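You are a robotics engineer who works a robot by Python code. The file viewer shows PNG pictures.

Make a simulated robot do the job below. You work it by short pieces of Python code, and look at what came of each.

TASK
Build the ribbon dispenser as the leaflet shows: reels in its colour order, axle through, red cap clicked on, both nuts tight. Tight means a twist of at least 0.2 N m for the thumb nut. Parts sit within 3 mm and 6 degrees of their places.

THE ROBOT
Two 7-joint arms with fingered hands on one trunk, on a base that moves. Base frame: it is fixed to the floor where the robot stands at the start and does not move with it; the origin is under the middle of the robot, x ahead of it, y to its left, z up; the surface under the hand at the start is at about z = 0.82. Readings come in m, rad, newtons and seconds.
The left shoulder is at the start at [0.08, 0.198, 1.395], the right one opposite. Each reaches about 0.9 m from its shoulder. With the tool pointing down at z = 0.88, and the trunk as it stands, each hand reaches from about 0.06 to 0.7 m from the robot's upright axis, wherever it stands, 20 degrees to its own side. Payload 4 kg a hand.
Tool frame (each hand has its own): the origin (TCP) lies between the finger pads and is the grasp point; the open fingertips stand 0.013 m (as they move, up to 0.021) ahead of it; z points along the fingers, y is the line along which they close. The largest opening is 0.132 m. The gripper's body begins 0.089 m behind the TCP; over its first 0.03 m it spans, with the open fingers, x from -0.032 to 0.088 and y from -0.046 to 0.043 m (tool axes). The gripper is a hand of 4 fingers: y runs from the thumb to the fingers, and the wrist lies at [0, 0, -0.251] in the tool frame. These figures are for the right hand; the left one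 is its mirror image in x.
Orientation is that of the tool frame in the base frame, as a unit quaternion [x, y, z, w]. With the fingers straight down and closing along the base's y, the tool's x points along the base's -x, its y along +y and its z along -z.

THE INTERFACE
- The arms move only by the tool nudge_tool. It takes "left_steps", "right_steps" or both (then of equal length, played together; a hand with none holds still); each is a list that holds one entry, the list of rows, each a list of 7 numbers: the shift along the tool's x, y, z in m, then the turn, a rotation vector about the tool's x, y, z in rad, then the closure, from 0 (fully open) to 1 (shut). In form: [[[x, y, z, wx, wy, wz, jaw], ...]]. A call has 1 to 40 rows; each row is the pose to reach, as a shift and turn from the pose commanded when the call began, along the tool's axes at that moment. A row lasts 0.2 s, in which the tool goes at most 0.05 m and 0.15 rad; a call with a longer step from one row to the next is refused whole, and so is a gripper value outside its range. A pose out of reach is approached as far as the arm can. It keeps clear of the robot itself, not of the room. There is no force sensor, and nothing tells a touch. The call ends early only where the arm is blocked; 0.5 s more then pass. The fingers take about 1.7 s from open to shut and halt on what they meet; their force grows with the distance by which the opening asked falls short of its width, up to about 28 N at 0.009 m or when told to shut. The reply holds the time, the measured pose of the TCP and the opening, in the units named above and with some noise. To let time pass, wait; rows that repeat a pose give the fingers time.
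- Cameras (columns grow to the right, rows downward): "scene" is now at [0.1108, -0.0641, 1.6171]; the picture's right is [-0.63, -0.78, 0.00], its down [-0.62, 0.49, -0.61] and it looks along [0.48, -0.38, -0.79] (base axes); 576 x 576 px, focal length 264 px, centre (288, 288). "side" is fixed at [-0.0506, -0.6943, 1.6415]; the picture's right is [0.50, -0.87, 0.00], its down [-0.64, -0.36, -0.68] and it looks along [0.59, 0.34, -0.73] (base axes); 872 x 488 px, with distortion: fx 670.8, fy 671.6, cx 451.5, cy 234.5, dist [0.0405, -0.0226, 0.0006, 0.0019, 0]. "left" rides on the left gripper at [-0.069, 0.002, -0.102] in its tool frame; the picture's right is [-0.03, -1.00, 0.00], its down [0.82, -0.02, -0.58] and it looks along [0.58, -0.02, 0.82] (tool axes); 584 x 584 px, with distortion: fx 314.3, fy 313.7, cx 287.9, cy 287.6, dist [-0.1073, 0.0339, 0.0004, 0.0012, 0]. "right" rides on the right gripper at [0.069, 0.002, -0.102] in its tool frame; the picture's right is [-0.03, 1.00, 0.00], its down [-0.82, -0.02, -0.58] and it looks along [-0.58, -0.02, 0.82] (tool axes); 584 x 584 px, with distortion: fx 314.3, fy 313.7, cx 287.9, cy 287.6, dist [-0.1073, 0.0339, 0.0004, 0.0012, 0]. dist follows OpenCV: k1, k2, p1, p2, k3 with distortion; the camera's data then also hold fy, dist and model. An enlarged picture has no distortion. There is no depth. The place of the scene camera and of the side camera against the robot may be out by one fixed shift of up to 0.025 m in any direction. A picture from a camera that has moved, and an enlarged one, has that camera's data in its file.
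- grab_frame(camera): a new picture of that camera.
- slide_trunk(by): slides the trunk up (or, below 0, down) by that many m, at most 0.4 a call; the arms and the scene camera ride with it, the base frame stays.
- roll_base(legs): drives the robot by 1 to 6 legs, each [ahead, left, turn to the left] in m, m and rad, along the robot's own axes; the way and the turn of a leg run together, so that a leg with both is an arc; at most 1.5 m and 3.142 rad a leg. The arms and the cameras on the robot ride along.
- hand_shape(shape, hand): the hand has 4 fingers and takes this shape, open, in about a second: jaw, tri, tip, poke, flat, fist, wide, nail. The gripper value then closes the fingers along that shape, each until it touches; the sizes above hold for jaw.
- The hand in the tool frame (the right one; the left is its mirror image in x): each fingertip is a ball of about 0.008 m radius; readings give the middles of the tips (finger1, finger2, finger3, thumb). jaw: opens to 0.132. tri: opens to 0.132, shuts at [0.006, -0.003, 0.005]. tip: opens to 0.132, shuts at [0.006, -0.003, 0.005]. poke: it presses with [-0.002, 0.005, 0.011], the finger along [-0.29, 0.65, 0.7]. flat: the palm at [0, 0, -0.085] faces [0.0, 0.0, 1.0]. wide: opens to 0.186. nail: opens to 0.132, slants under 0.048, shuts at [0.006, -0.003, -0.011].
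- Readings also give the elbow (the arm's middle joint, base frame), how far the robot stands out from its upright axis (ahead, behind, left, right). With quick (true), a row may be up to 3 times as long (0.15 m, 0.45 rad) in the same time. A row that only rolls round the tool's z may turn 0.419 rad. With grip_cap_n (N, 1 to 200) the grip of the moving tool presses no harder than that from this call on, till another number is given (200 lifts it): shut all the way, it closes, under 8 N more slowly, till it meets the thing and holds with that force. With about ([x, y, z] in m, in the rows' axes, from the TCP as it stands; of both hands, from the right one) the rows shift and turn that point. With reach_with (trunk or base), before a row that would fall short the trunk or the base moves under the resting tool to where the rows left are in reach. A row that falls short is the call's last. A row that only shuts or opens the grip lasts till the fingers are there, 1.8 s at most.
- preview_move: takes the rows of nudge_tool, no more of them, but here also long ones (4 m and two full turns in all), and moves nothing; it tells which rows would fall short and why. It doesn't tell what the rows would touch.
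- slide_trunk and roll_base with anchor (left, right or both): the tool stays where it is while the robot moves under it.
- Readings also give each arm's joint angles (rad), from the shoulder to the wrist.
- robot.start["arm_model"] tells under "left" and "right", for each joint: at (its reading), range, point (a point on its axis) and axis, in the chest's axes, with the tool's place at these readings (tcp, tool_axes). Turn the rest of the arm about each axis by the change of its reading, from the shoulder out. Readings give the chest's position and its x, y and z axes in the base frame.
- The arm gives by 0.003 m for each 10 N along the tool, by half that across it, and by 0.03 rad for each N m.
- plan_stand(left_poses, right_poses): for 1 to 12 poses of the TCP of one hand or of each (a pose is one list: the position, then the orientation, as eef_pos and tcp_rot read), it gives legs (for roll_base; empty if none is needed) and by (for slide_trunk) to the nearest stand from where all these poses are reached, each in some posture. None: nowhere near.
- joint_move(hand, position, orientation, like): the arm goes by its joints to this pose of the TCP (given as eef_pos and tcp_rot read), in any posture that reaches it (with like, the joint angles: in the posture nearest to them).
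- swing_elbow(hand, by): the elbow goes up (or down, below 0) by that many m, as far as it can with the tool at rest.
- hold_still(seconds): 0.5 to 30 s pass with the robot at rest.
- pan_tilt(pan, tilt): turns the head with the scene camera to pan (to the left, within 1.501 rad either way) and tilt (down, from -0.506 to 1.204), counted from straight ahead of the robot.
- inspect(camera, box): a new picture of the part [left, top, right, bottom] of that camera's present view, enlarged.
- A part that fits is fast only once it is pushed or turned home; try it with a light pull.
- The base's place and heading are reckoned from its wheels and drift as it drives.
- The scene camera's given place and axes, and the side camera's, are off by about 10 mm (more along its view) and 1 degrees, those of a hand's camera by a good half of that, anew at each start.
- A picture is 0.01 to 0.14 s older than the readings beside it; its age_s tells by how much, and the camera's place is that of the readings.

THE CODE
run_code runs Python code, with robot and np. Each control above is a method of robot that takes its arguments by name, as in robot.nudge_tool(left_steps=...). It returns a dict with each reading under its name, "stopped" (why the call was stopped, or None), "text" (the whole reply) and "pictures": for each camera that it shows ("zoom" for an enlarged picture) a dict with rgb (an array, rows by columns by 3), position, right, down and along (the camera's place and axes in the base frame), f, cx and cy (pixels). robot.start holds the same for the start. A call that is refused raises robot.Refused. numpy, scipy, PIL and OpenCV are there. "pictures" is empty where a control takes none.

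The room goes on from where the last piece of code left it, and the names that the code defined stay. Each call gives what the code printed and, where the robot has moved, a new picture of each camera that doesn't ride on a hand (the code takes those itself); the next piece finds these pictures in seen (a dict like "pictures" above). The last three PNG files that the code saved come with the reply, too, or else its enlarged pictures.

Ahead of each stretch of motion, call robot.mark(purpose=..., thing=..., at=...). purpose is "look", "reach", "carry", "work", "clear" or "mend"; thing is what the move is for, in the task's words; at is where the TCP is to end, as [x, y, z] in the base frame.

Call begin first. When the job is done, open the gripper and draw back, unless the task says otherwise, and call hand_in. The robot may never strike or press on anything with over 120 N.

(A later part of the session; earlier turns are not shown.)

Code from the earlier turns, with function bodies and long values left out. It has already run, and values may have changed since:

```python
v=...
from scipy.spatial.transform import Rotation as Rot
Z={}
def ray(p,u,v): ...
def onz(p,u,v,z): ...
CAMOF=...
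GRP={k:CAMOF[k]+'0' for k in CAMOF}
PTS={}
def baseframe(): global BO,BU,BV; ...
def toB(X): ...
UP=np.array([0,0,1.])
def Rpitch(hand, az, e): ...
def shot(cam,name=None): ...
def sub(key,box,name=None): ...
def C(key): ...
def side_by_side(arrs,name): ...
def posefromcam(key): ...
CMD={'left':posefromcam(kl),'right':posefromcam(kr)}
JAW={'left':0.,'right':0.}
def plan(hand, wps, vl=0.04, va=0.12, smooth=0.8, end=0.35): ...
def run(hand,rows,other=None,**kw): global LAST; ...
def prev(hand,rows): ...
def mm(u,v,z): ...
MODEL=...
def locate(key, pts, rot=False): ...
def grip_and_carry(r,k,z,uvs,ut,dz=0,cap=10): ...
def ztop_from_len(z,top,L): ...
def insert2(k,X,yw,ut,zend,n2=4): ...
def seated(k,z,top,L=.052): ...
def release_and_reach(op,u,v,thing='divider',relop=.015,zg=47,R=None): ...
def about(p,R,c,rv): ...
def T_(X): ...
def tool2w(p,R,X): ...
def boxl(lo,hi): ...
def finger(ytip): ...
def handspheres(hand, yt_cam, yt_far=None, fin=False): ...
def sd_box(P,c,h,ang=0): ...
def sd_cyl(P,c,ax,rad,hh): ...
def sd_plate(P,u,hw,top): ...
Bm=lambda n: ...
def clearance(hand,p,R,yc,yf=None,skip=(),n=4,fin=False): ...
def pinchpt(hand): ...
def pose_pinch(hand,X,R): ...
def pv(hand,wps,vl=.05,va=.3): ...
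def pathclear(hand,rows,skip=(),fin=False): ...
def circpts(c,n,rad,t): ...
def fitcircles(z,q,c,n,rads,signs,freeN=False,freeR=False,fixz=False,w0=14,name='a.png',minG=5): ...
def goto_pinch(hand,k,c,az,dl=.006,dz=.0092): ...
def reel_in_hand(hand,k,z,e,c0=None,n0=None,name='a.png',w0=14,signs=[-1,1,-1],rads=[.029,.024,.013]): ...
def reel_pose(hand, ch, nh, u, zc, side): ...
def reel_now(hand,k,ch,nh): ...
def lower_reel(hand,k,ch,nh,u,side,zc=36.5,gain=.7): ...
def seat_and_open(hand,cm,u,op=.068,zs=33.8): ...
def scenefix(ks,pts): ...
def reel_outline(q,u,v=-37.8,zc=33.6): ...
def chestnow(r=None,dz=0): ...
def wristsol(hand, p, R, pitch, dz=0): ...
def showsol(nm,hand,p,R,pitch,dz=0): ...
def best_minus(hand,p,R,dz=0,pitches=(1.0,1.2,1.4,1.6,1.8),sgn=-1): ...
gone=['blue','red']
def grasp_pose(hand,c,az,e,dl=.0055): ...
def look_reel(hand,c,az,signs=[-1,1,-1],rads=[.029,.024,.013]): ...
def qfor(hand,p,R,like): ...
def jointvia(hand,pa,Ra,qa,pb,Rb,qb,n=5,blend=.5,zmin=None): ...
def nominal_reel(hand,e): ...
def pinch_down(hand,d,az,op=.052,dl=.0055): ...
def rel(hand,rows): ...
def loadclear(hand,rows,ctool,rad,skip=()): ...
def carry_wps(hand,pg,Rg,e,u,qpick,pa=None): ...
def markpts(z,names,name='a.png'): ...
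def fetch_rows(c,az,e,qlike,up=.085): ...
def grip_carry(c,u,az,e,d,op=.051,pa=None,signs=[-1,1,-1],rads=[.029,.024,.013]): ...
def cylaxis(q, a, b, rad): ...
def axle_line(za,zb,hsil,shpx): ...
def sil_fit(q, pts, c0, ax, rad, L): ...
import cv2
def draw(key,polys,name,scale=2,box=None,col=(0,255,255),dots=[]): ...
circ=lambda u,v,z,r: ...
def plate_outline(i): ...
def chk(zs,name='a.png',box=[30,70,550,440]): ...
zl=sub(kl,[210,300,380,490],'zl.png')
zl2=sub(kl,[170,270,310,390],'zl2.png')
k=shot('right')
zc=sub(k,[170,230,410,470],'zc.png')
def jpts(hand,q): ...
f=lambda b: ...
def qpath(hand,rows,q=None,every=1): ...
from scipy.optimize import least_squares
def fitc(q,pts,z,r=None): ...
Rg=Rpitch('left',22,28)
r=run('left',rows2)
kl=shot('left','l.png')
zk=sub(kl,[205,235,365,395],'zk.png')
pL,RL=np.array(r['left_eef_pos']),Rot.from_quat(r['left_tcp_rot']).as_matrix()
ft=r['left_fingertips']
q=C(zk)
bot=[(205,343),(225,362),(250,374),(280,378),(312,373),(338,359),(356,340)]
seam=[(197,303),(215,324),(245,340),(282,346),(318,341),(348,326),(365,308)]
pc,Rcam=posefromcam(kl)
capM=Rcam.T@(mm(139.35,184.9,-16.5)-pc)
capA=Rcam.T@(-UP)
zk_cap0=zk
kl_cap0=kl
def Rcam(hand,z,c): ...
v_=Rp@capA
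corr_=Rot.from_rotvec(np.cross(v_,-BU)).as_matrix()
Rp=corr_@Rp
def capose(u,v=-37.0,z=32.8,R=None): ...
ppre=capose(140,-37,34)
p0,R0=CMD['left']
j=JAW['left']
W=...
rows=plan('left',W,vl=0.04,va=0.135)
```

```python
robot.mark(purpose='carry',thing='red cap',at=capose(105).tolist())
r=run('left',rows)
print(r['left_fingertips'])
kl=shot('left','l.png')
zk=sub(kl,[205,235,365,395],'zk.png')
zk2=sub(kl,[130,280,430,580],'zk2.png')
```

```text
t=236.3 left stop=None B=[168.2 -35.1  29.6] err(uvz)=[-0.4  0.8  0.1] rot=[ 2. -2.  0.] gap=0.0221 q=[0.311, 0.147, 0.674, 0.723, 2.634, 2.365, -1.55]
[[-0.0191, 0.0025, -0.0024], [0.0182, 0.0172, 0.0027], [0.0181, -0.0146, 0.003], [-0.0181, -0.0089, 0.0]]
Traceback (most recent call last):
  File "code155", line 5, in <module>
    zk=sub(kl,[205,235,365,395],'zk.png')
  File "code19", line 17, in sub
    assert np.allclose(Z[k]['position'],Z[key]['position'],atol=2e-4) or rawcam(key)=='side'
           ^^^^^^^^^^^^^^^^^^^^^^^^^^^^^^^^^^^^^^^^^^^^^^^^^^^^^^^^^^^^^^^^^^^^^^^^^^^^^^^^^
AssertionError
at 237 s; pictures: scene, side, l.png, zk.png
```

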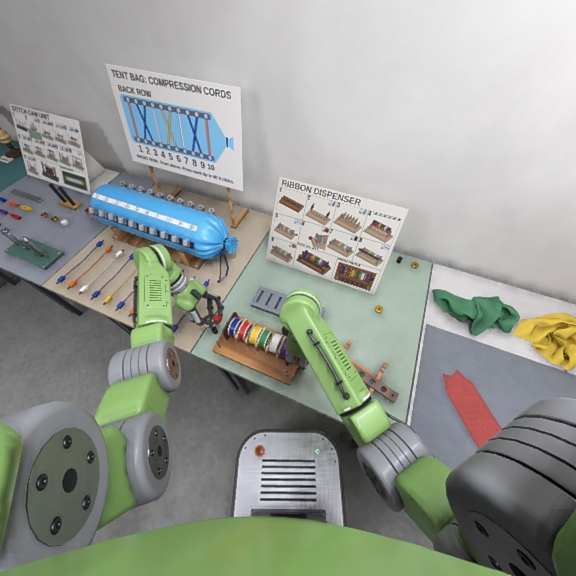

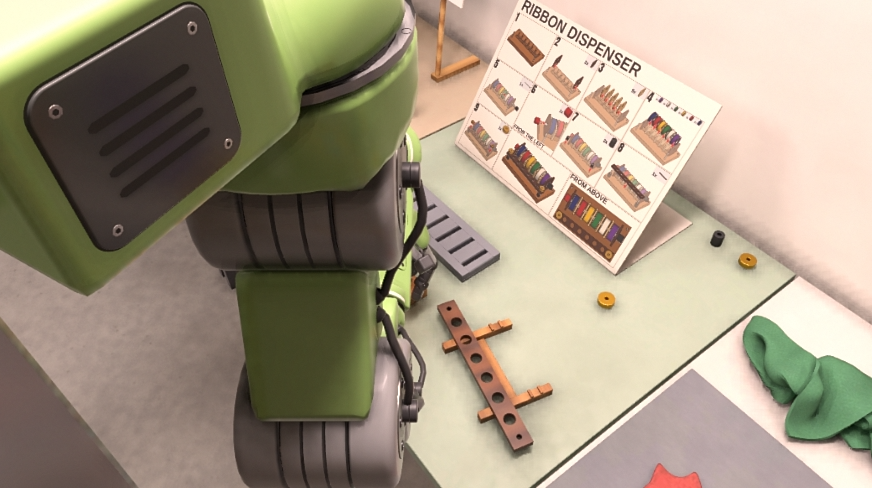

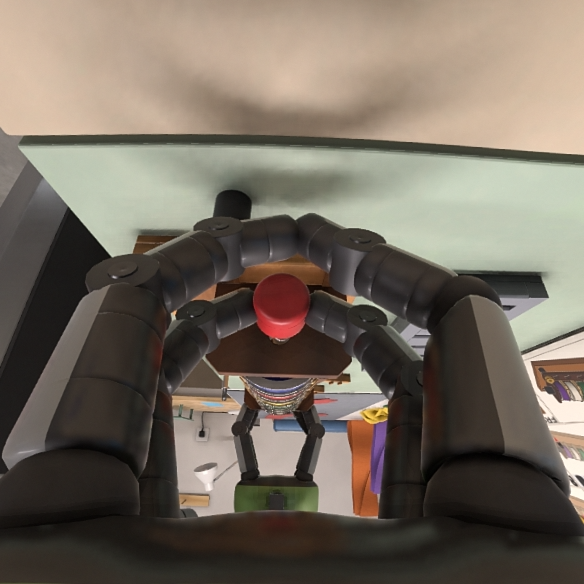

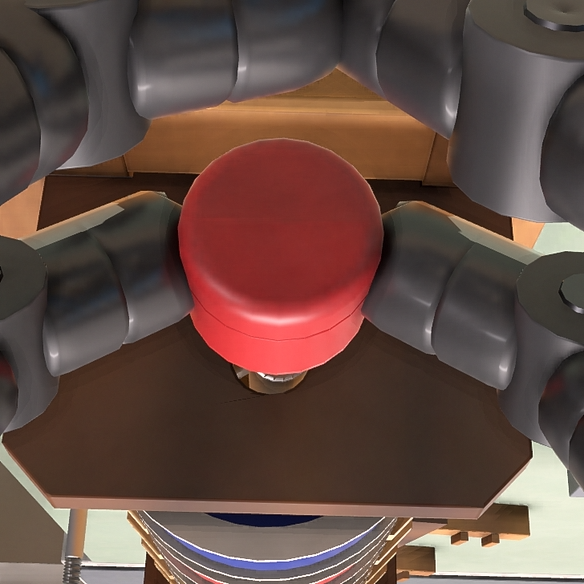

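```python
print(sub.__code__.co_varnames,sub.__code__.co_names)
a,b=Z[kl_cap0],Z[zk_cap0]
Ra=np.array([a['right'],a['down'],a['along']]).T; Rb=np.array([b['right'],b['down'],b['along']]).T
print(np.round(Ra.T@Rb,5),b['f'],b['cx'],b['cy'],a['f'],a['cx'],a['cy'],{k_:v for k_,v in b.items() if k_!='rgb'})
a,b=Z[k],Z[zc]
Ra=np.array([a['right'],a['down'],a['along']]).T; Rb=np.array([b['right'],b['down'],b['along']]).T
print(np.round(Ra.T@Rb,5),b['f'],b['cx'],b['cy'])
```

```text
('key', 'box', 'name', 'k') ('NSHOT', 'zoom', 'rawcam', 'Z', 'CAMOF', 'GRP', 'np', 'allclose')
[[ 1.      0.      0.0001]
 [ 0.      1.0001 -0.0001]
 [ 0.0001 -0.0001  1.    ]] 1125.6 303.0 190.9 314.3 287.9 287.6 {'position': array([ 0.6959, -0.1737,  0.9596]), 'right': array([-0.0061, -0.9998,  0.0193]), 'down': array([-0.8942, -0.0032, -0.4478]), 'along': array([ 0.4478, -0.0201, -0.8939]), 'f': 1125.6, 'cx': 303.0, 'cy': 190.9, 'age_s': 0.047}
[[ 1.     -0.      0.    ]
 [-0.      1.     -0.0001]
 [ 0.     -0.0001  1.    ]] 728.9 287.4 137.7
at 237 s; pictures: none, as the robot has not moved
```

```python
_sub0=sub
def sub(key,box,name=None):
    n0=set(Z.keys())
    try: return _sub0(key,box,name)
    except AssertionError:
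        k_=[x for x in Z.keys() if x not in n0][-1]
        assert np.allclose(Z[k_]['position'],Z[key]['position'],atol=4e-3)
        for f_ in ('position','right','down','along'): Z[k_][f_]=Z[key][f_].copy()
        CAMOF[k_]=CAMOF[key]
        if key in GRP: GRP[k_]=GRP[key]
        return k_
print(type(GRP), list(GRP.items())[-3:] if isinstance(GRP,dict) else None)
kl=shot('left')
zk=sub(kl,[205,235,365,395],'zk.png')
zk2=sub(kl,[120,175,440,495],'zk2.png')
ks=shot('scene'); zs=sub(ks,[195,295,255,355],'zs.png')
print(zk,zk2,CAMOF[zk],GRP.get(zk),GRP.get(kl))
```

```text
<class 'dict'> [('z351', 'left350'), ('left352', 'left352'), ('z353', 'left352')]
z355 z356 left left354 left354
at 240 s; pictures: zk.png, zk2.png, zs.png
```

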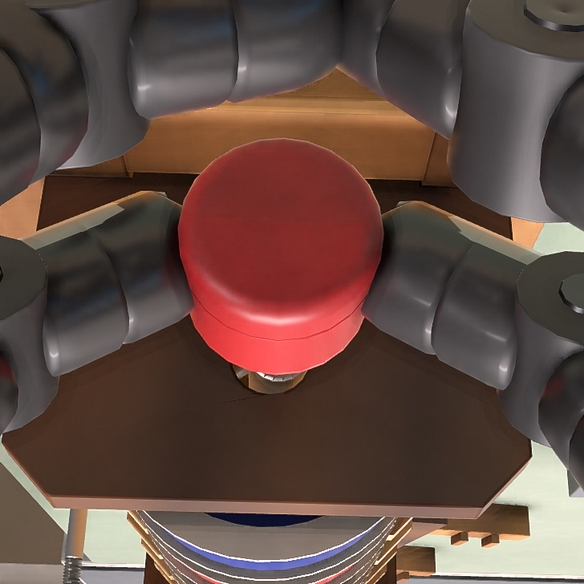

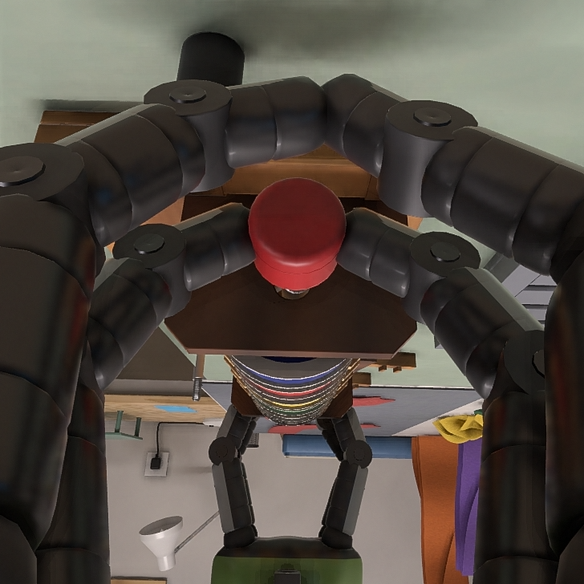

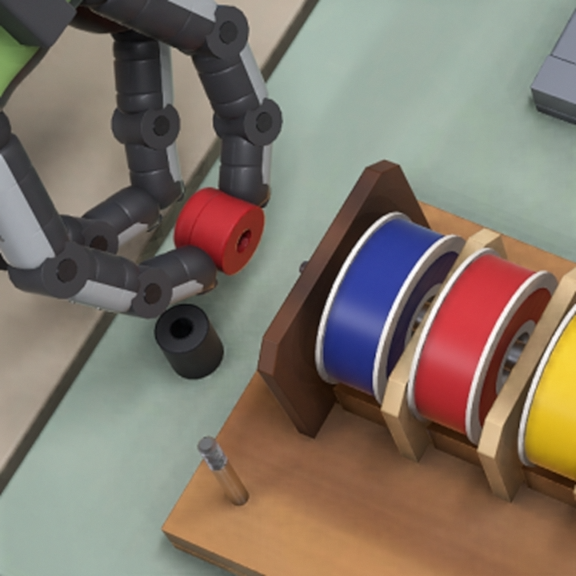

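```python
kold=GRP[zl2]
locate(kold,[(zl2,'screwL',487,173),(zl2,'studL',110,481),(zl2,'cFL',57,329),(zl2,'studLb',152,350),(zl,'studR',307,552),(zl,'screwR',519,401)])
scenefix(ks,[(zs,PTS['studL'],207,444),(zs,mm(112.2,-103.9,0),239,497),(zs,PTS['cFL'],163,527)])
qa=C(zl2); qs=C(zs)
for z_ in (32,33,34): print(z_,np.round(toB(onz(qa,348,313,BO[2]+z_/1000))*1000,1), np.round(toB(onz(qs,302,266,BO[2]+z_/1000))*1000,1))
lean=lambda z:0.068*(z+2)
for n in ['d1snL','d1sfL','d1tnL','d1tfL','d1hL','d1bnL','d1bfL']:
    m=MODEL[n]; MODEL[n+'x']=(m[0]+lean(m[2]),m[1],m[2])
draw(zl2,[circ(105+lean(33.6),-37.8,33.6,6.35),circ(120,-36.8,32.8,2.2),circ(108,-36.8,32.8,5)],'a.png',scale=2,box=[180,190,560,520],dots=[mm(*MODEL[n+'x']) for n in ['d1snL','d1sfL','d1tnL','d1tfL','d1hL','d1bnL','d1bfL']])
res=locate(kl,[(zk,'d1bnLx',45,175),(zk,'d1snLx',3,437),(zk,'d1sfLx',532,455),(zk,'d1tnLx',53,495),(zk,'d1tfLx',480,506),(zk2,'studL',197,400),(zk2,'cFL',37,125)])
draw(zk,[circ(105+lean(33.6),-37.8,33.6,6.35),circ(108,-36.8,32.8,5)],'b.png',scale=2,box=[150,120,420,420])
```

```text
res [ 0.1  0.1 -0.7 -0.4 -1.8  0.3  3.  -0.8  1.3  3.2 -1.7 -1.4] extra [ 0.7  0.8 -1.8 -1.8  0.1 -0. ] TCP [215.9  51.8 151.9]
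res [-0.2 -0.9  0.6 -0.2 -0.4  1. ]
32 [119.3 -36.2  32. ] [121.4 -36.   32. ]
33 [119.9 -35.7  33. ] [121.  -36.4  33. ]
34 [120.6 -35.2  34. ] [120.5 -36.7  34. ]
res [  15.4    7.8   20.    10.6   -3.4    1.5   14.8    4.3    1.7    0.4 -104.2  -86.2    7.    37.3] extra [-1.8 -2.4 -7.8 -4.6  1.   8.5] TCP [177.4 -36.1  32.3]
at 240 s; pictures: a.png, b.png
```

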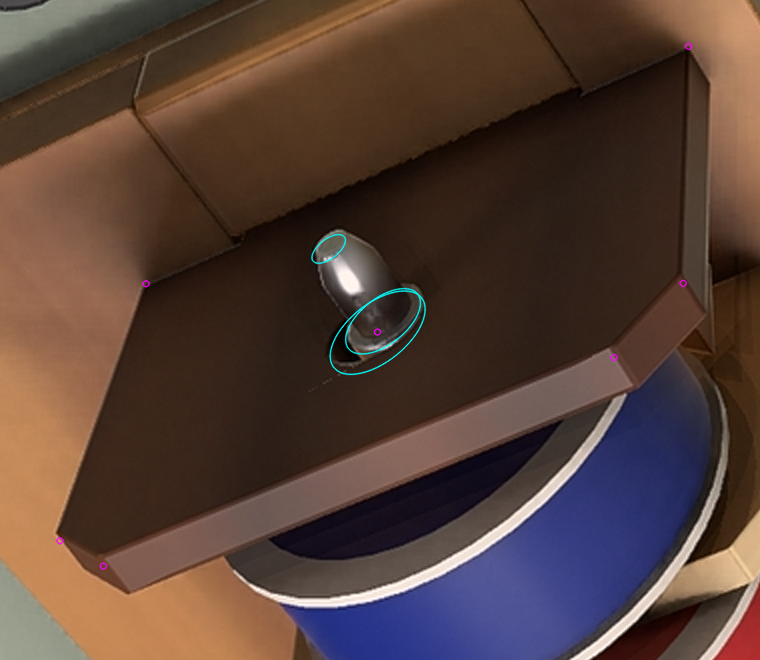

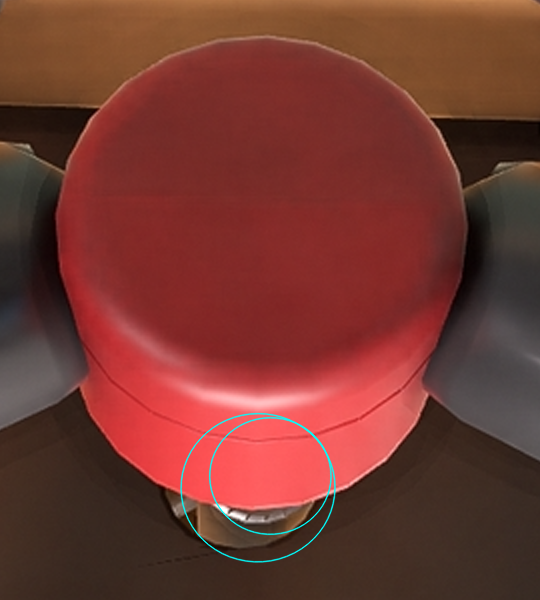

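```python
kl=shot('left'); zk=sub(kl,[205,235,365,395]); zk2=sub(kl,[120,175,440,495])
res=locate(kl,[(zk,'d1bnLx',45,175),(zk,'d1snLx',3,437),(zk,'d1sfLx',532,455),(zk,'d1tnLx',53,495),(zk,'d1tfLx',480,506),(zk2,'studR',197,400)])
pvL,RvL=res
q=C(zk)
mouth=[(197,335),(212,353),(235,367),(258,373),(280,374),(305,371),(330,359),(350,340),(361,320)]
seam=[(192,292),(205,312),(228,329),(254,337),(278,340),(305,336),(332,325),(352,308)]
def capfit(q,x0):
    def resid(x):
        c=mm(*x[:3]); a=-BU+BV*x[3]+UP*x[4]; a/=np.linalg.norm(a); out=[]
        for pts,d in ((mouth,0),(seam,0.013)):
            cc=c-a*d
            for u,v in pts:
                o_,dd=ray(q,u,v); t=(cc-o_)@a/(dd@a); out.append((np.linalg.norm(o_+t*dd-cc)-0.012)*1000)
        return np.r_[out,x[3]*1.0,x[4]*1.0,(x[0]-x0[0])*0.1]
    s=least_squares(resid,np.r_[x0,0,0]); return s.x,np.abs(s.fun).max()
x0=toB(pvL+RvL@capM)*1000; print('expected mouth',x0, 'axis',[(RvL@capA)@d for d in (BU,BV,UP)])
xs,e_=capfit(q,x0); print(np.round(xs,3),e_)
draw(zk,[circ(105+lean(33.6),-37.8,33.6,6.35),circ(108,-36.5,32.8,5),circ(x0[0],x0[1],x0[2],12),circ(x0[0]+13,x0[1],x0[2],12)],'b.png',scale=2,box=[150,120,420,420])
draw(zs,[circ(xs[0],xs[1],xs[2],12),circ(xs[0],xs[1],xs[2],4),circ(xs[0]+18,xs[1],xs[2],12),circ(120.3,-36.5,32.8,2.2)],'a.png',scale=4,box=[150,160,340,310])
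```

```text
res [ 2.9 -5.4  1.8  4.6 -2.5 -0.2 -2.5  0.5  0.5  0.1  0.3 -0.8] extra [-0.7  0.6 -1.6  1.1  0.3  1.1] TCP [170.8 -35.1  31.6]
expected mouth [142.1605 -36.3348  36.0069] axis [np.float64(-0.999981945598608), np.float64(-0.005239969993405662), np.float64(-0.002941290752474837)]
[141.949 -37.013  35.709  -0.02    0.013] 0.23636790524312645
at 242 s; pictures: b.png, a.png
```

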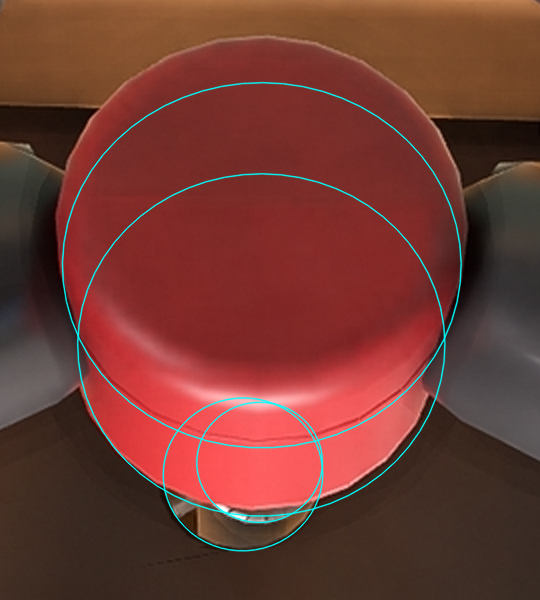

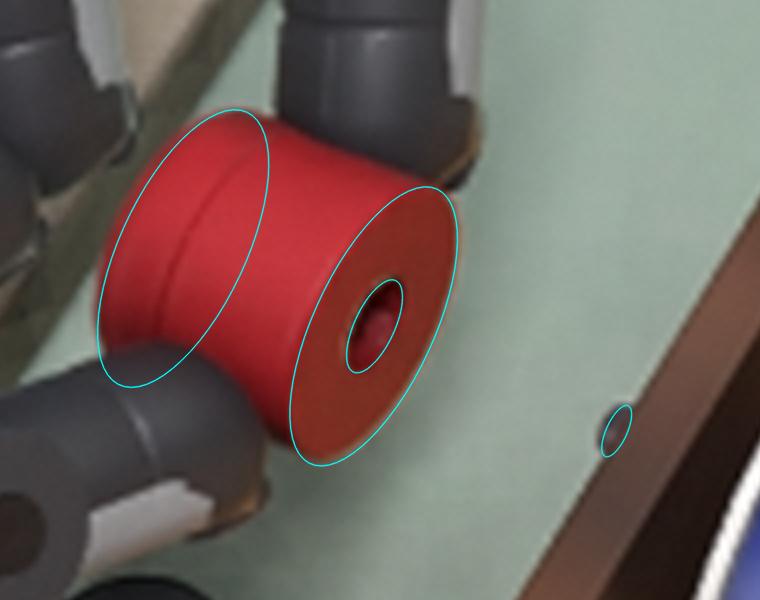

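```python
capM2=RvL.T@(mm(*xs[:3])-pvL); print(capM2*1000,capM*1000)
p0,R0=CMD['left']; j=JAW['left']
d=BU*(-0.019)+BV*0.0002+UP*(-0.0026)
rows=[(p0+d*np.array(1.0)*a+UP*(-0.0026)*(b-a),R0,j) for a,b in ((0.25,0.5),(0.6,0.9),(0.88,1),(1,1))]
r=run('left',rows)
kl=shot('left'); zk=sub(kl,[205,235,365,395],'zk.png'); zk2=sub(kl,[120,175,440,495],'zk2.png')
ks=shot('scene'); zs=sub(ks,[195,295,255,355],'zs.png')
```

```text
[27.4399  1.6443  9.8669] [27.3871  0.9681  9.5006]
t=244.9 left stop=None B=[149.9 -35.1  25.5] err(uvz)=[ 0.2  0.6 -1.4] rot=[ 2.  4. -5.] gap=0.0221 q=[0.278, 0.089, 0.691, 0.775, 2.646, 2.36, -1.511]
at 246 s; pictures: scene, side, zk.png, zk2.png, zs.png
```

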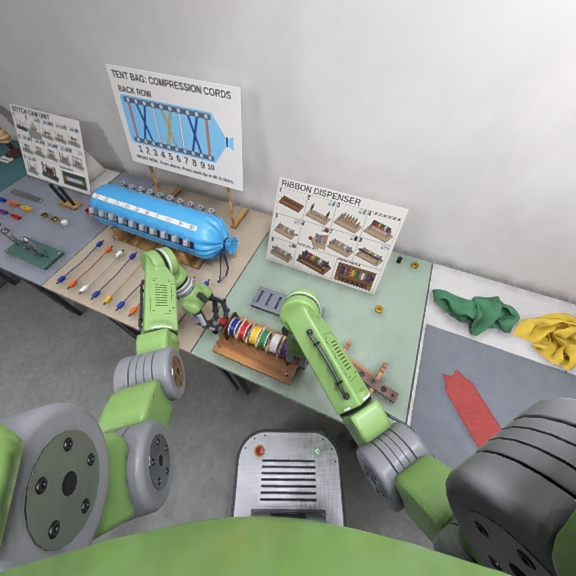

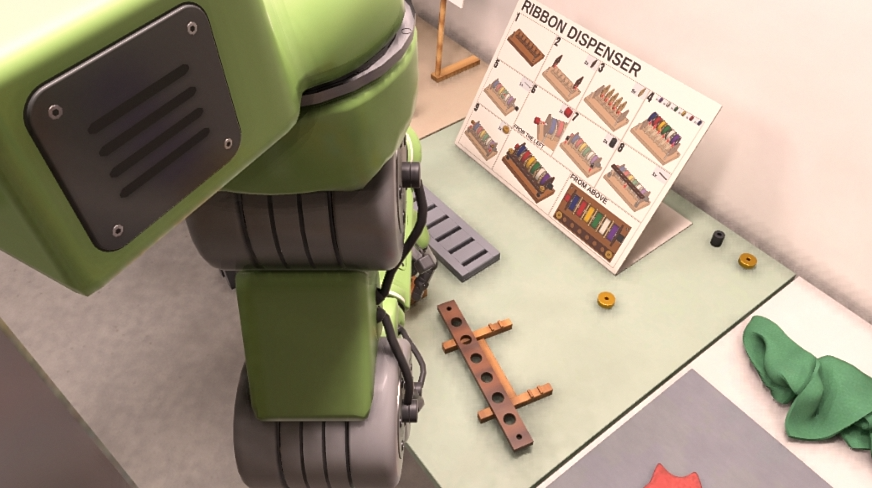

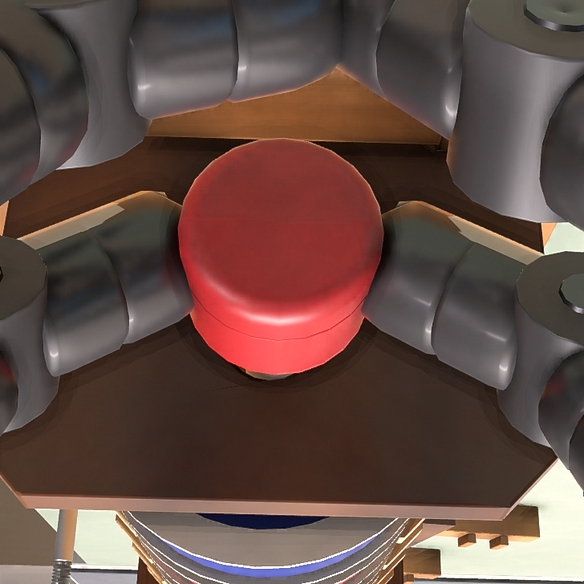

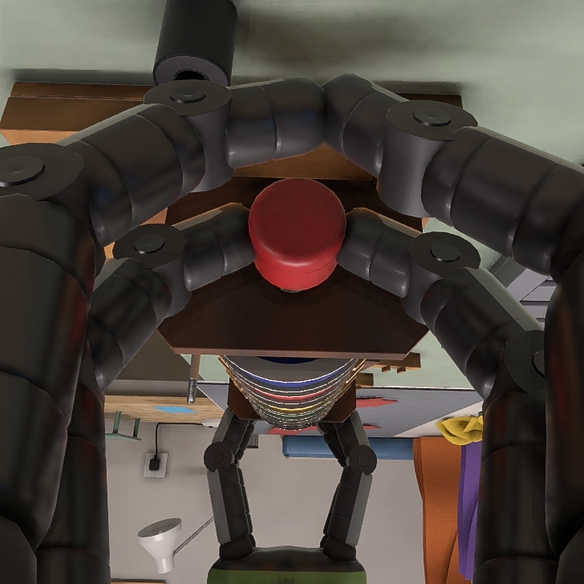

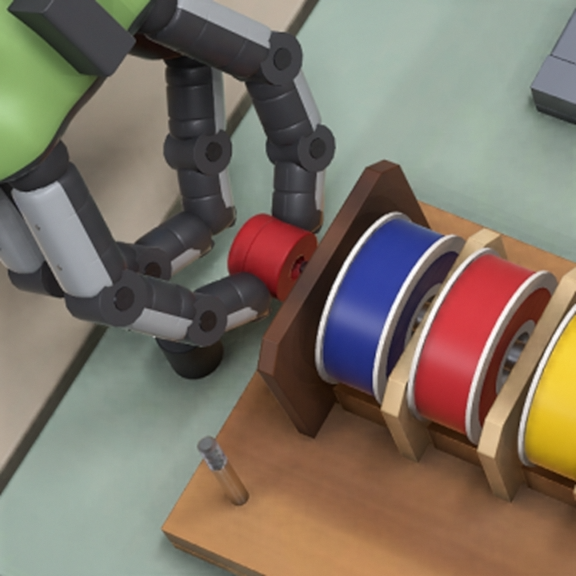

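```python
res=locate(kl,[(zk,'d1tnLx',22,494),(zk,'d1tfLx',513,507),(zk2,'d1snLx',157,333),(zk2,'d1sfLx',427,330),(zk2,'studR',191,402),(zk2,'cFL',0,128)])
pvL,RvL=res
print('mouth',toB(pvL+RvL@capM2)*1000)
scenefix(ks,[(zs,PTS['studL'],207,444),(zs,mm(112.2,-103.9,0),239,497),(zs,PTS['cFL'],163,527)])
m=toB(pvL+RvL@capM2)*1000
draw(zs,[circ(*m,12),circ(*m,4),circ(120.3,-36.5,32.8,2.2)],'a.png',scale=5,box=[210,190,350,320])
draw(zk,[circ(105+lean(33.6),-37.8,33.6,6.35),circ(108,-36.5,32.8,5),circ(*m,12)],'b.png',scale=2,box=[150,120,420,420])
```

```text
res [  2.4   4.1  -2.7   2.7  -6.4 -12.9   5.4  -3.    1.4   0.7   0.6   1.4] extra [-1.7  1.4 -2.7 -0.7  0.7  0.8] TCP [151.4 -35.6  27.3]
mouth [122.5884 -37.502   31.3811]
res [-0.2 -0.9  0.6 -0.1 -0.4  1. ]
at 246 s; pictures: a.png, b.png
```

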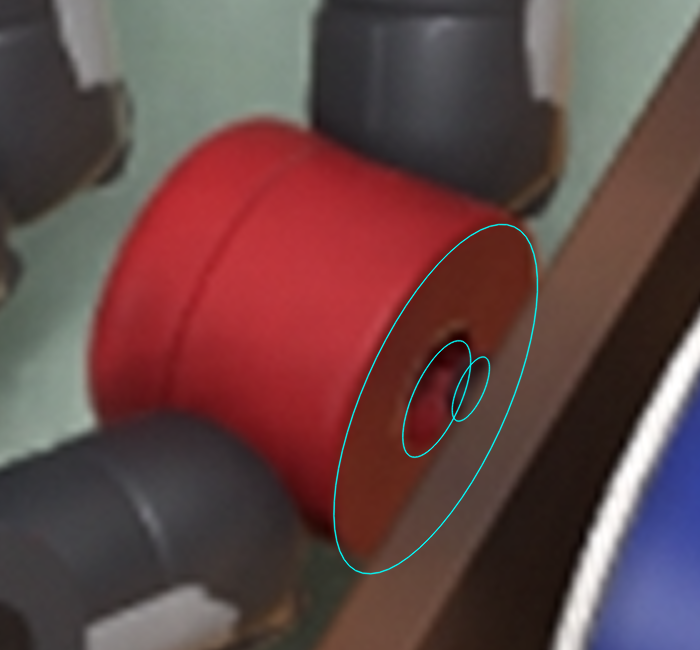

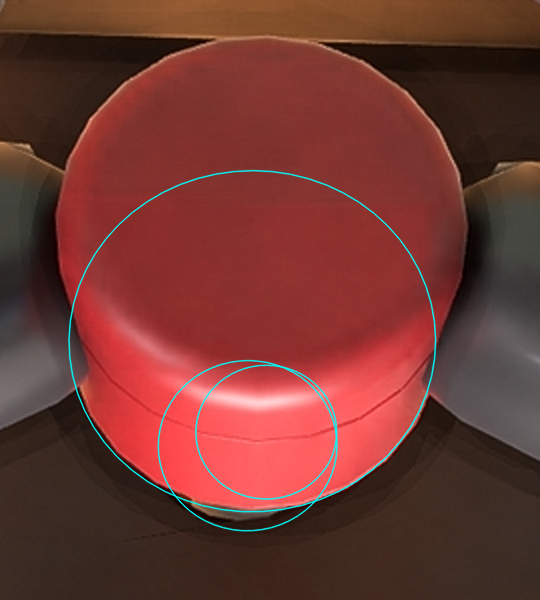

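```python
kl=shot('left'); zk=sub(kl,[205,235,365,395]); zk2=sub(kl,[120,175,440,495]); zk3=sub(kl,[180,300,380,420],'zk3.png')
res=locate(kl,[(zk,'d1tnLx',22,494),(zk,'d1tfLx',513,507),(zk2,'studR',191,402),(zk2,'cFL',0,128),(zk2,'d1snLx',157,326),(zk2,'d1sfLx',428,330)])
xs,e_=capfit(C(zk),np.array([122.6,-37,32])); print(np.round(xs,3),e_)
draw(zk,[circ(105+lean(33.6),-37.8,33.6,6.35),circ(108,-36.5,32.8,5),circ(*xs[:3],12)],'b.png',scale=2,box=[150,120,420,420])
draw(zs,[circ(*xs[:3],12),circ(*xs[:3],4),circ(120.3,-36.5,32.8,2.2)],'a.png',scale=5,box=[210,190,350,320])
```

```text
res [ 2.3  2.7 -2.5  1.8  1.4  0.5  0.7  0.5 -6.3 -6.5  4.9 -3.3] extra [-1.7  1.7 -2.4 -0.6  0.4  0. ] TCP [151.2 -35.7  27.4]
[122.387 -37.613  31.511  -0.02    0.012] 0.23638344089191646
at 248 s; pictures: zk3.png, b.png, a.png
```

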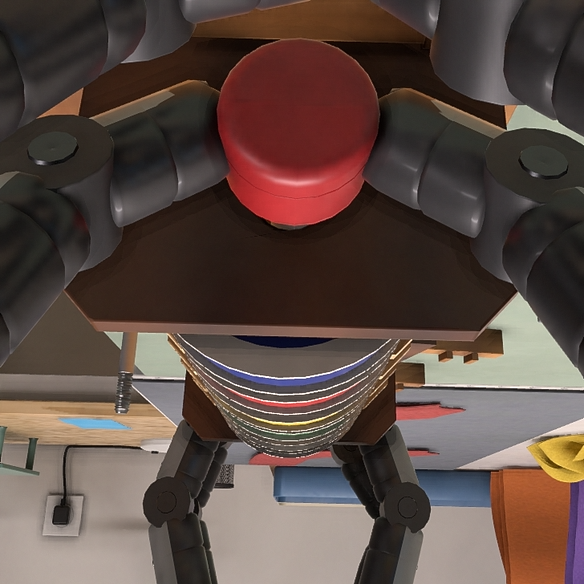

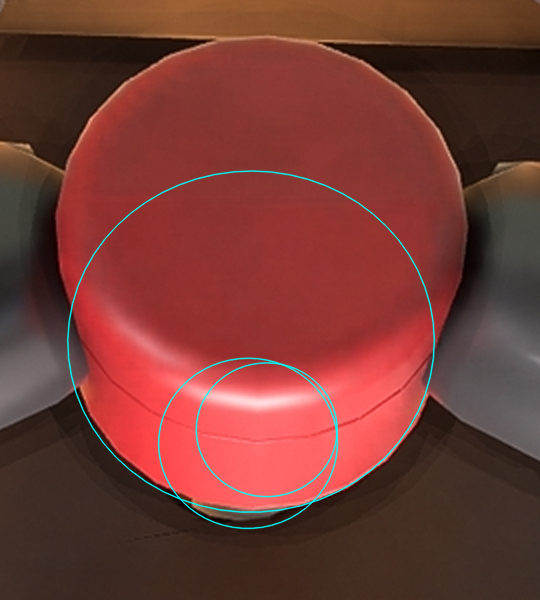

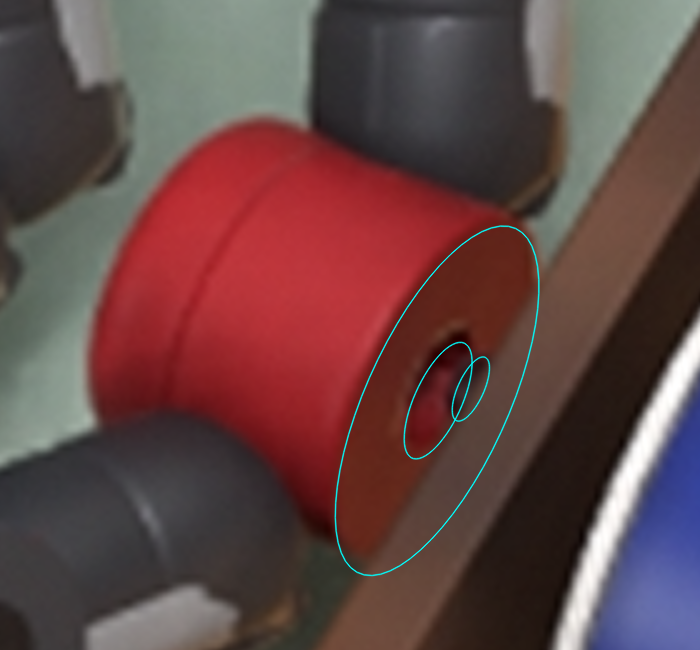

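```python
p0,R0=CMD['left']; j=JAW['left']; pL0=p0.copy(); pR0=CMD['right'][0].copy()
robot.mark(purpose='work',thing='red cap',at=(p0-BU*0.016).tolist())
rows=[(p0-BU*d/1000+BV*0.0004+UP*0.0006,R0,j) for d in (1,3.5,6.5,9.5,12,14,15.5)]
r=run('left',rows)
print(toB(np.array(r['right_eef_pos']))*1000,r['left_fingertips'])
kl=shot('left'); zk=sub(kl,[205,235,365,395],'zk.png')
ks=shot('scene'); zs=sub(ks,[195,295,255,355],'zs.png')
k=shot('right'); zc=sub(k,[170,230,410,470],'zc.png')
```

```text
t=249.6 left stop=None B=[136.4 -35.5  28.8] err(uvz)=[ 2.2 -0.2  1.3] rot=[ 1.  5. -5.] gap=0.0221 q=[0.253, 0.059, 0.677, 0.846, 2.637, 2.386, -1.496]
[-133.9495  -37.69     37.3161] [[-0.0191, 0.0025, -0.0024], [0.0182, 0.0172, 0.0027], [0.0181, -0.0146, 0.003], [-0.0181, -0.0089, 0.0]]
at 251 s; pictures: scene, side, zk.png, zs.png, zc.png
```

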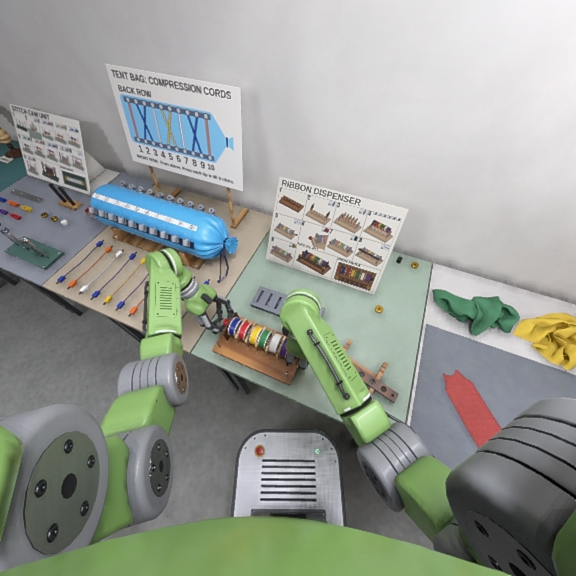

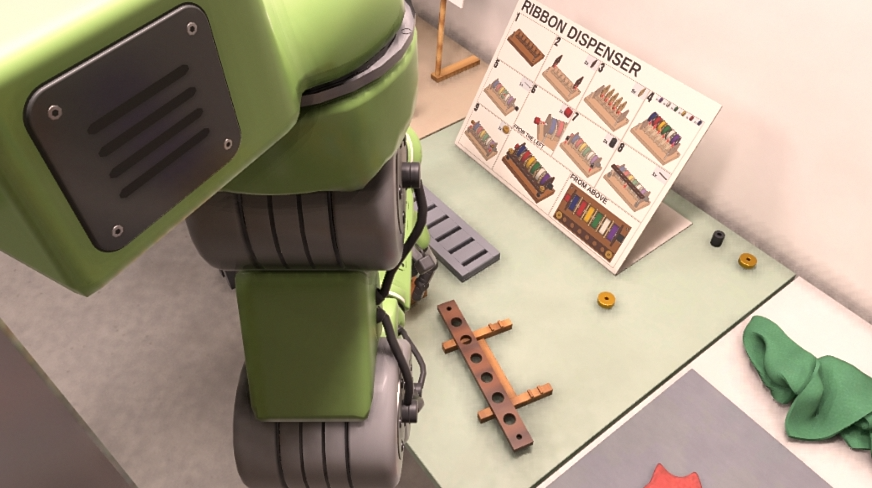

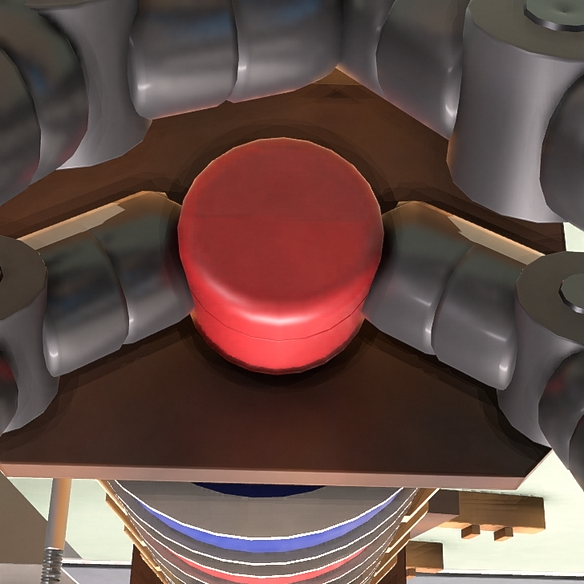

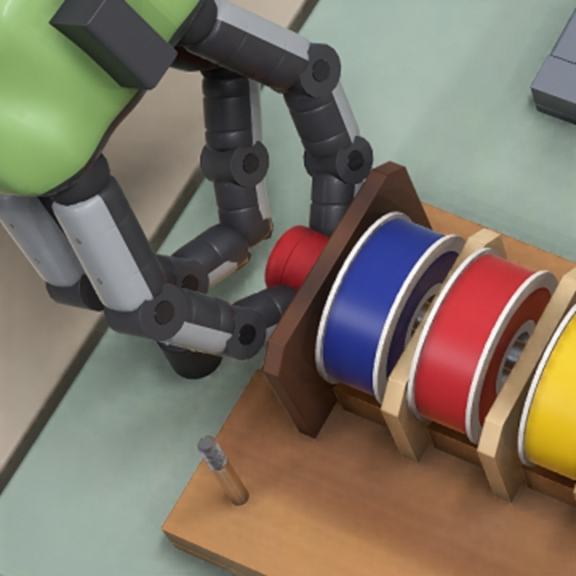

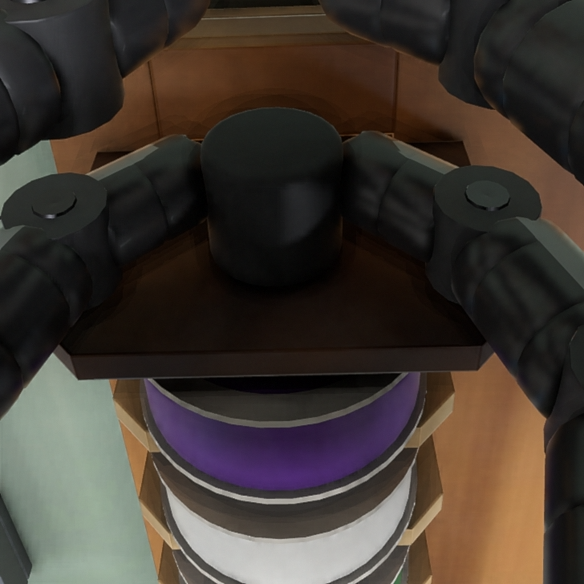

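```python
zs_a=sub(ks,[212,312,236,336]); zc_a=zc; zk_a=zk
pl,Rl=CMD['left']; pr,Rr=CMD['right']; pl_n=pl.copy(); pr_n=pr.copy()
rl=[(pl-BU*d/1000,Rl,JAW['left']) for d in (1.3,2.6,3.5)]
rr=[(pr+BU*d/1000,Rr,JAW['right']) for d in (1.3,2.6,3.5)]
r=run('left',rl,rr)
print(r['left_fingertips'],r['right_fingertips'])
kl=shot('left'); zk=sub(kl,[205,235,365,395],'zk.png')
ks=shot('scene'); zs_b=sub(ks,[212,312,236,336])
side_by_side([C(zs_a)['rgb'],C(zs_b)['rgb']],'a.png')
k=shot('right'); zc=sub(k,[170,230,410,470],'zc.png')
```

```text
t=253.5 left stop=None B=[134.4 -33.5  29. ] err(uvz)=[3.7 1.8 1.5] rot=[ 0.  6. -8.] gap=0.0222 q=[0.25, 0.056, 0.679, 0.85, 2.635, 2.386, -1.492]
t=253.5 right stop=None B=[-133.8  -38.8   37. ] err(uvz)=[-5.  -1.3  1.2] rot=[ 2. -4. -5.] gap=0.0157 q=[-0.522, -0.41, 0.817, 1.382, 0.822, -2.33, -1.358]
[[-0.0191, 0.0025, -0.0024], [0.0182, 0.0172, 0.0027], [0.0181, -0.0146, 0.003], [-0.0181, -0.0089, 0.0]] [[0.0185, 0.0149, 0.0051], [-0.018, 0.0173, 0.0057], [-0.0176, -0.0172, 0.0052], [0.0177, -0.0162, 0.0047]]
at 255 s; pictures: scene, side, zk.png, a.png, zc.png
```

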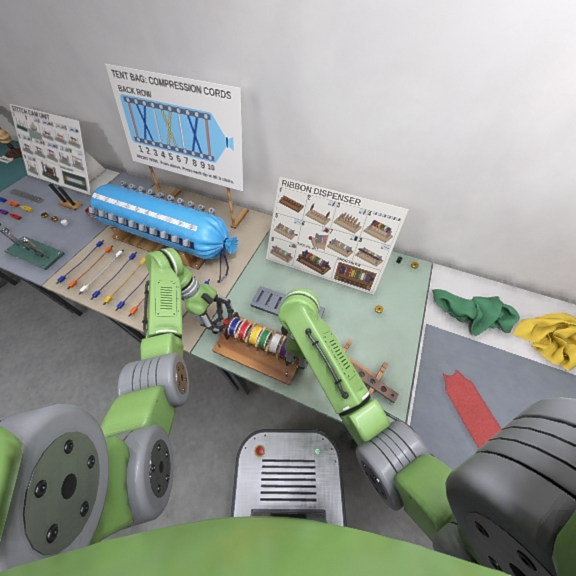

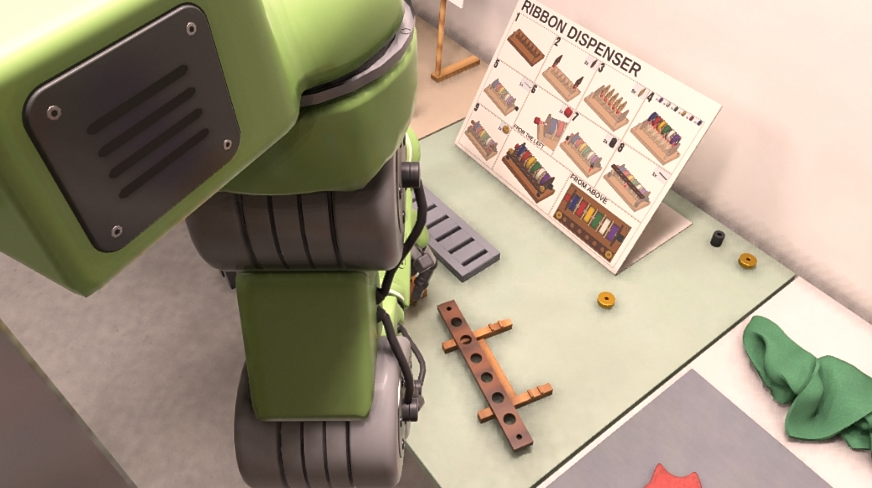

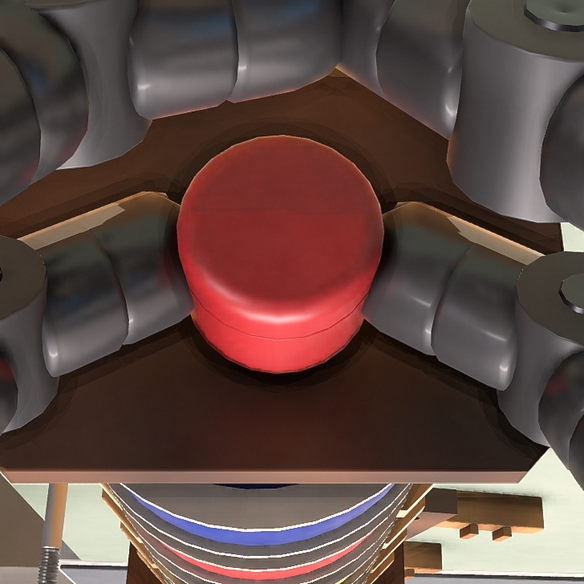

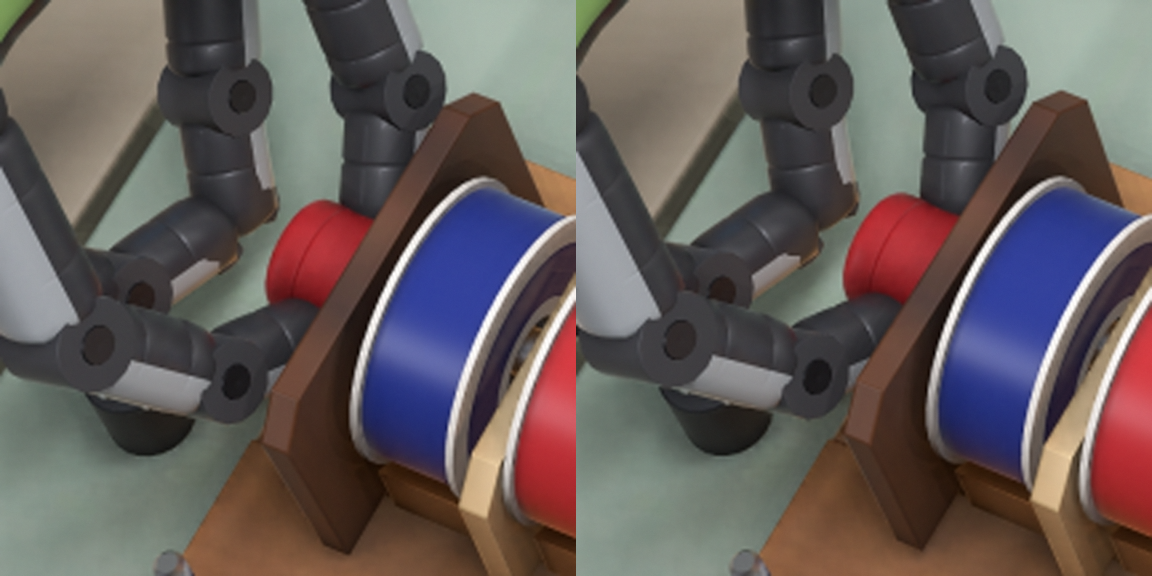

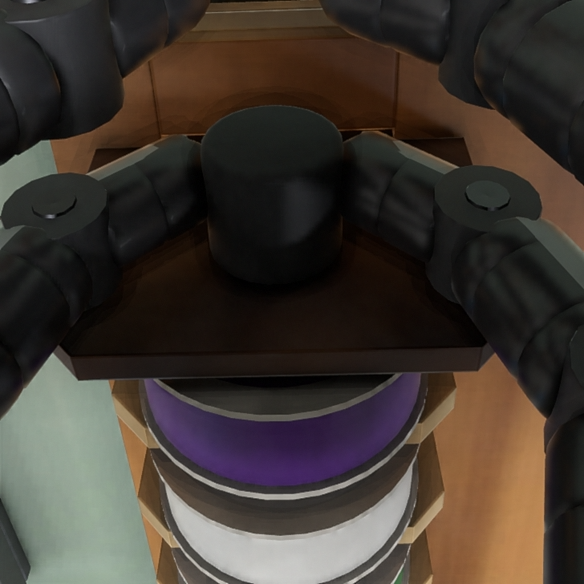

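```python
zs=sub(ks,[195,295,255,355])
scenefix(ks,[(zs,PTS['studL'],207,444),(zs,mm(112.2,-103.9,0),239,497),(zs,PTS['cFL'],163,527)])
zs_b=sub(ks,[212,312,236,336])
zk2=sub(kl,[120,175,440,495],'zk2.png')
draw(zs,[circ(108+13,-36.3,34.5,12),circ(108+16,-36.3,34.5,12)],'a.png',scale=6,box=[245,200,355,310])
draw(zs,[],'b.png',scale=6,box=[245,200,355,310])
```

```text
res [-0.2 -0.9  0.6 -0.1 -0.4  1. ]
at 257 s; pictures: zk2.png, a.png, b.png
```

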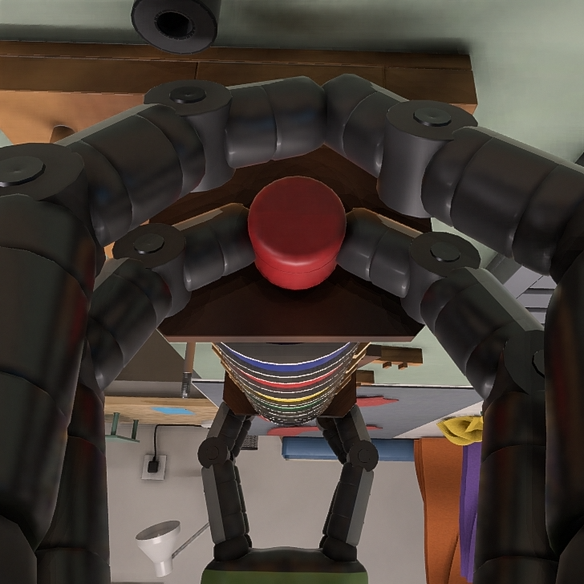

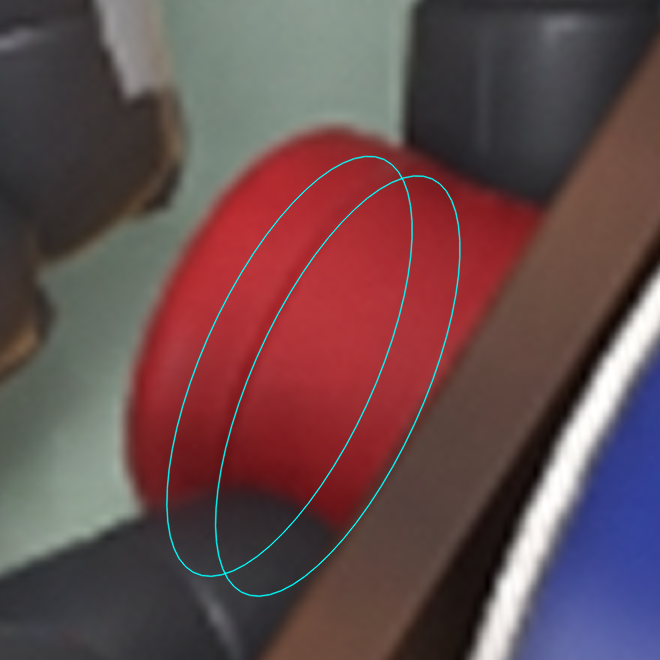

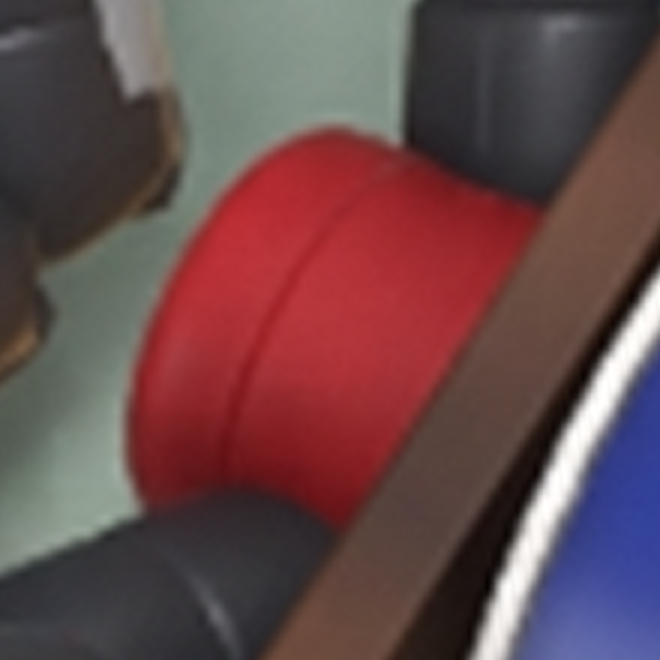

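```python
zc_b=zc; zs_b=sub(ks,[212,312,236,336]); 
rl=[(pl_n+BU*d/1000-UP*0.0005,Rl,JAW['left']) for d in (-1.5,0.6,2.0)]
rr=[(pr_n+BU*d/1000,Rr,JAW['right']) for d in (1.3,-1.0,-2.5)]
r=run('left',rl,rr)
kl=shot('left'); zk=sub(kl,[205,235,365,395],'zk.png')
ks=shot('scene'); zs_c=sub(ks,[212,312,236,336])
k=shot('right'); zc=sub(k,[170,230,410,470],'zc.png')
side_by_side([C(zs_a)['rgb'],C(zs_c)['rgb']],'a.png')
def shift_of(a,b,box):
    A=cv2.cvtColor(C(a)['rgb'],cv2.COLOR_RGB2GRAY).astype(np.float32); B=cv2.cvtColor(C(b)['rgb'],cv2.COLOR_RGB2GRAY).astype(np.float32)
    x0,y0,x1,y1=box; T=A[y0:y1,x0:x1]; m=18
    X0,Y0=max(0,x0-m),max(0,y0-m)
    S=cv2.matchTemplate(B[Y0:y1+m,X0:x1+m],T,cv2.TM_CCOEFF_NORMED); _,mx,_,(ix,iy)=cv2.minMaxLoc(S)
    def sp(l,c,r_): return 0.5*(l-r_)/(l-2*c+r_)
    fx=sp(*S[iy,ix-1:ix+2]) if 0<ix<S.shape[1]-1 else 0; fy=sp(*S[iy-1:iy+2,ix]) if 0<iy<S.shape[0]-1 else 0
    return round(ix+fx+X0-x0,1),round(iy+fy+Y0-y0,1),round(mx,2)
for nm,b in (('pressed',zc_b),('pulled',zc)): print(nm,'base in right cam',shift_of(zc_a,b,(190,20,330,75)),'head',shift_of(zc_a,b,(215,100,330,200)))
for nm,b in (('pressed',zs_b),('pulled',zs_c)): print(nm,'cap in scene',shift_of(zs_a,b,(262,195,335,295)),'stud',shift_of(zs_a,b,(140,535,200,558)),'reel',shift_of(zs_a,b,(380,250,520,400)))
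```

```text
t=260.0 left stop=None B=[136.2 -34.9  26.6] err(uvz)=[ 0.1  0.5 -0.4] rot=[ 4.  2. -3.] gap=0.0221 q=[0.255, 0.065, 0.672, 0.841, 2.639, 2.386, -1.496]
t=260.0 right stop=None B=[-134.2  -37.8   36.3] err(uvz)=[ 0.6 -0.2  0.5] rot=[-1.  7. -5.] gap=0.0157 q=[-0.517, -0.417, 0.815, 1.393, 0.822, -2.32, -1.368]
pressed base in right cam (np.float32(4.3), np.float32(-6.3), 0.93) head (np.float32(-0.1), np.float32(-2.1), 0.97)
pulled base in right cam (np.float32(3.0), np.float32(-4.3), 0.96) head (np.float32(0.4), np.float32(1.5), 0.96)
pressed cap in scene (np.float32(2.2), np.float32(-6.6), 0.96) stud (np.float32(0.1), np.float32(-0.3), 0.99) reel (np.float32(0.0), np.float32(0.1), 0.98)
pulled cap in scene (np.float32(0.7), np.float32(-1.2), 0.99) stud (np.float32(-0.0), np.float32(-0.2), 0.99) reel (np.float32(0.1), np.float32(0.1), 0.99)
at 261 s; pictures: scene, side, zk.png, zc.png, a.png
```

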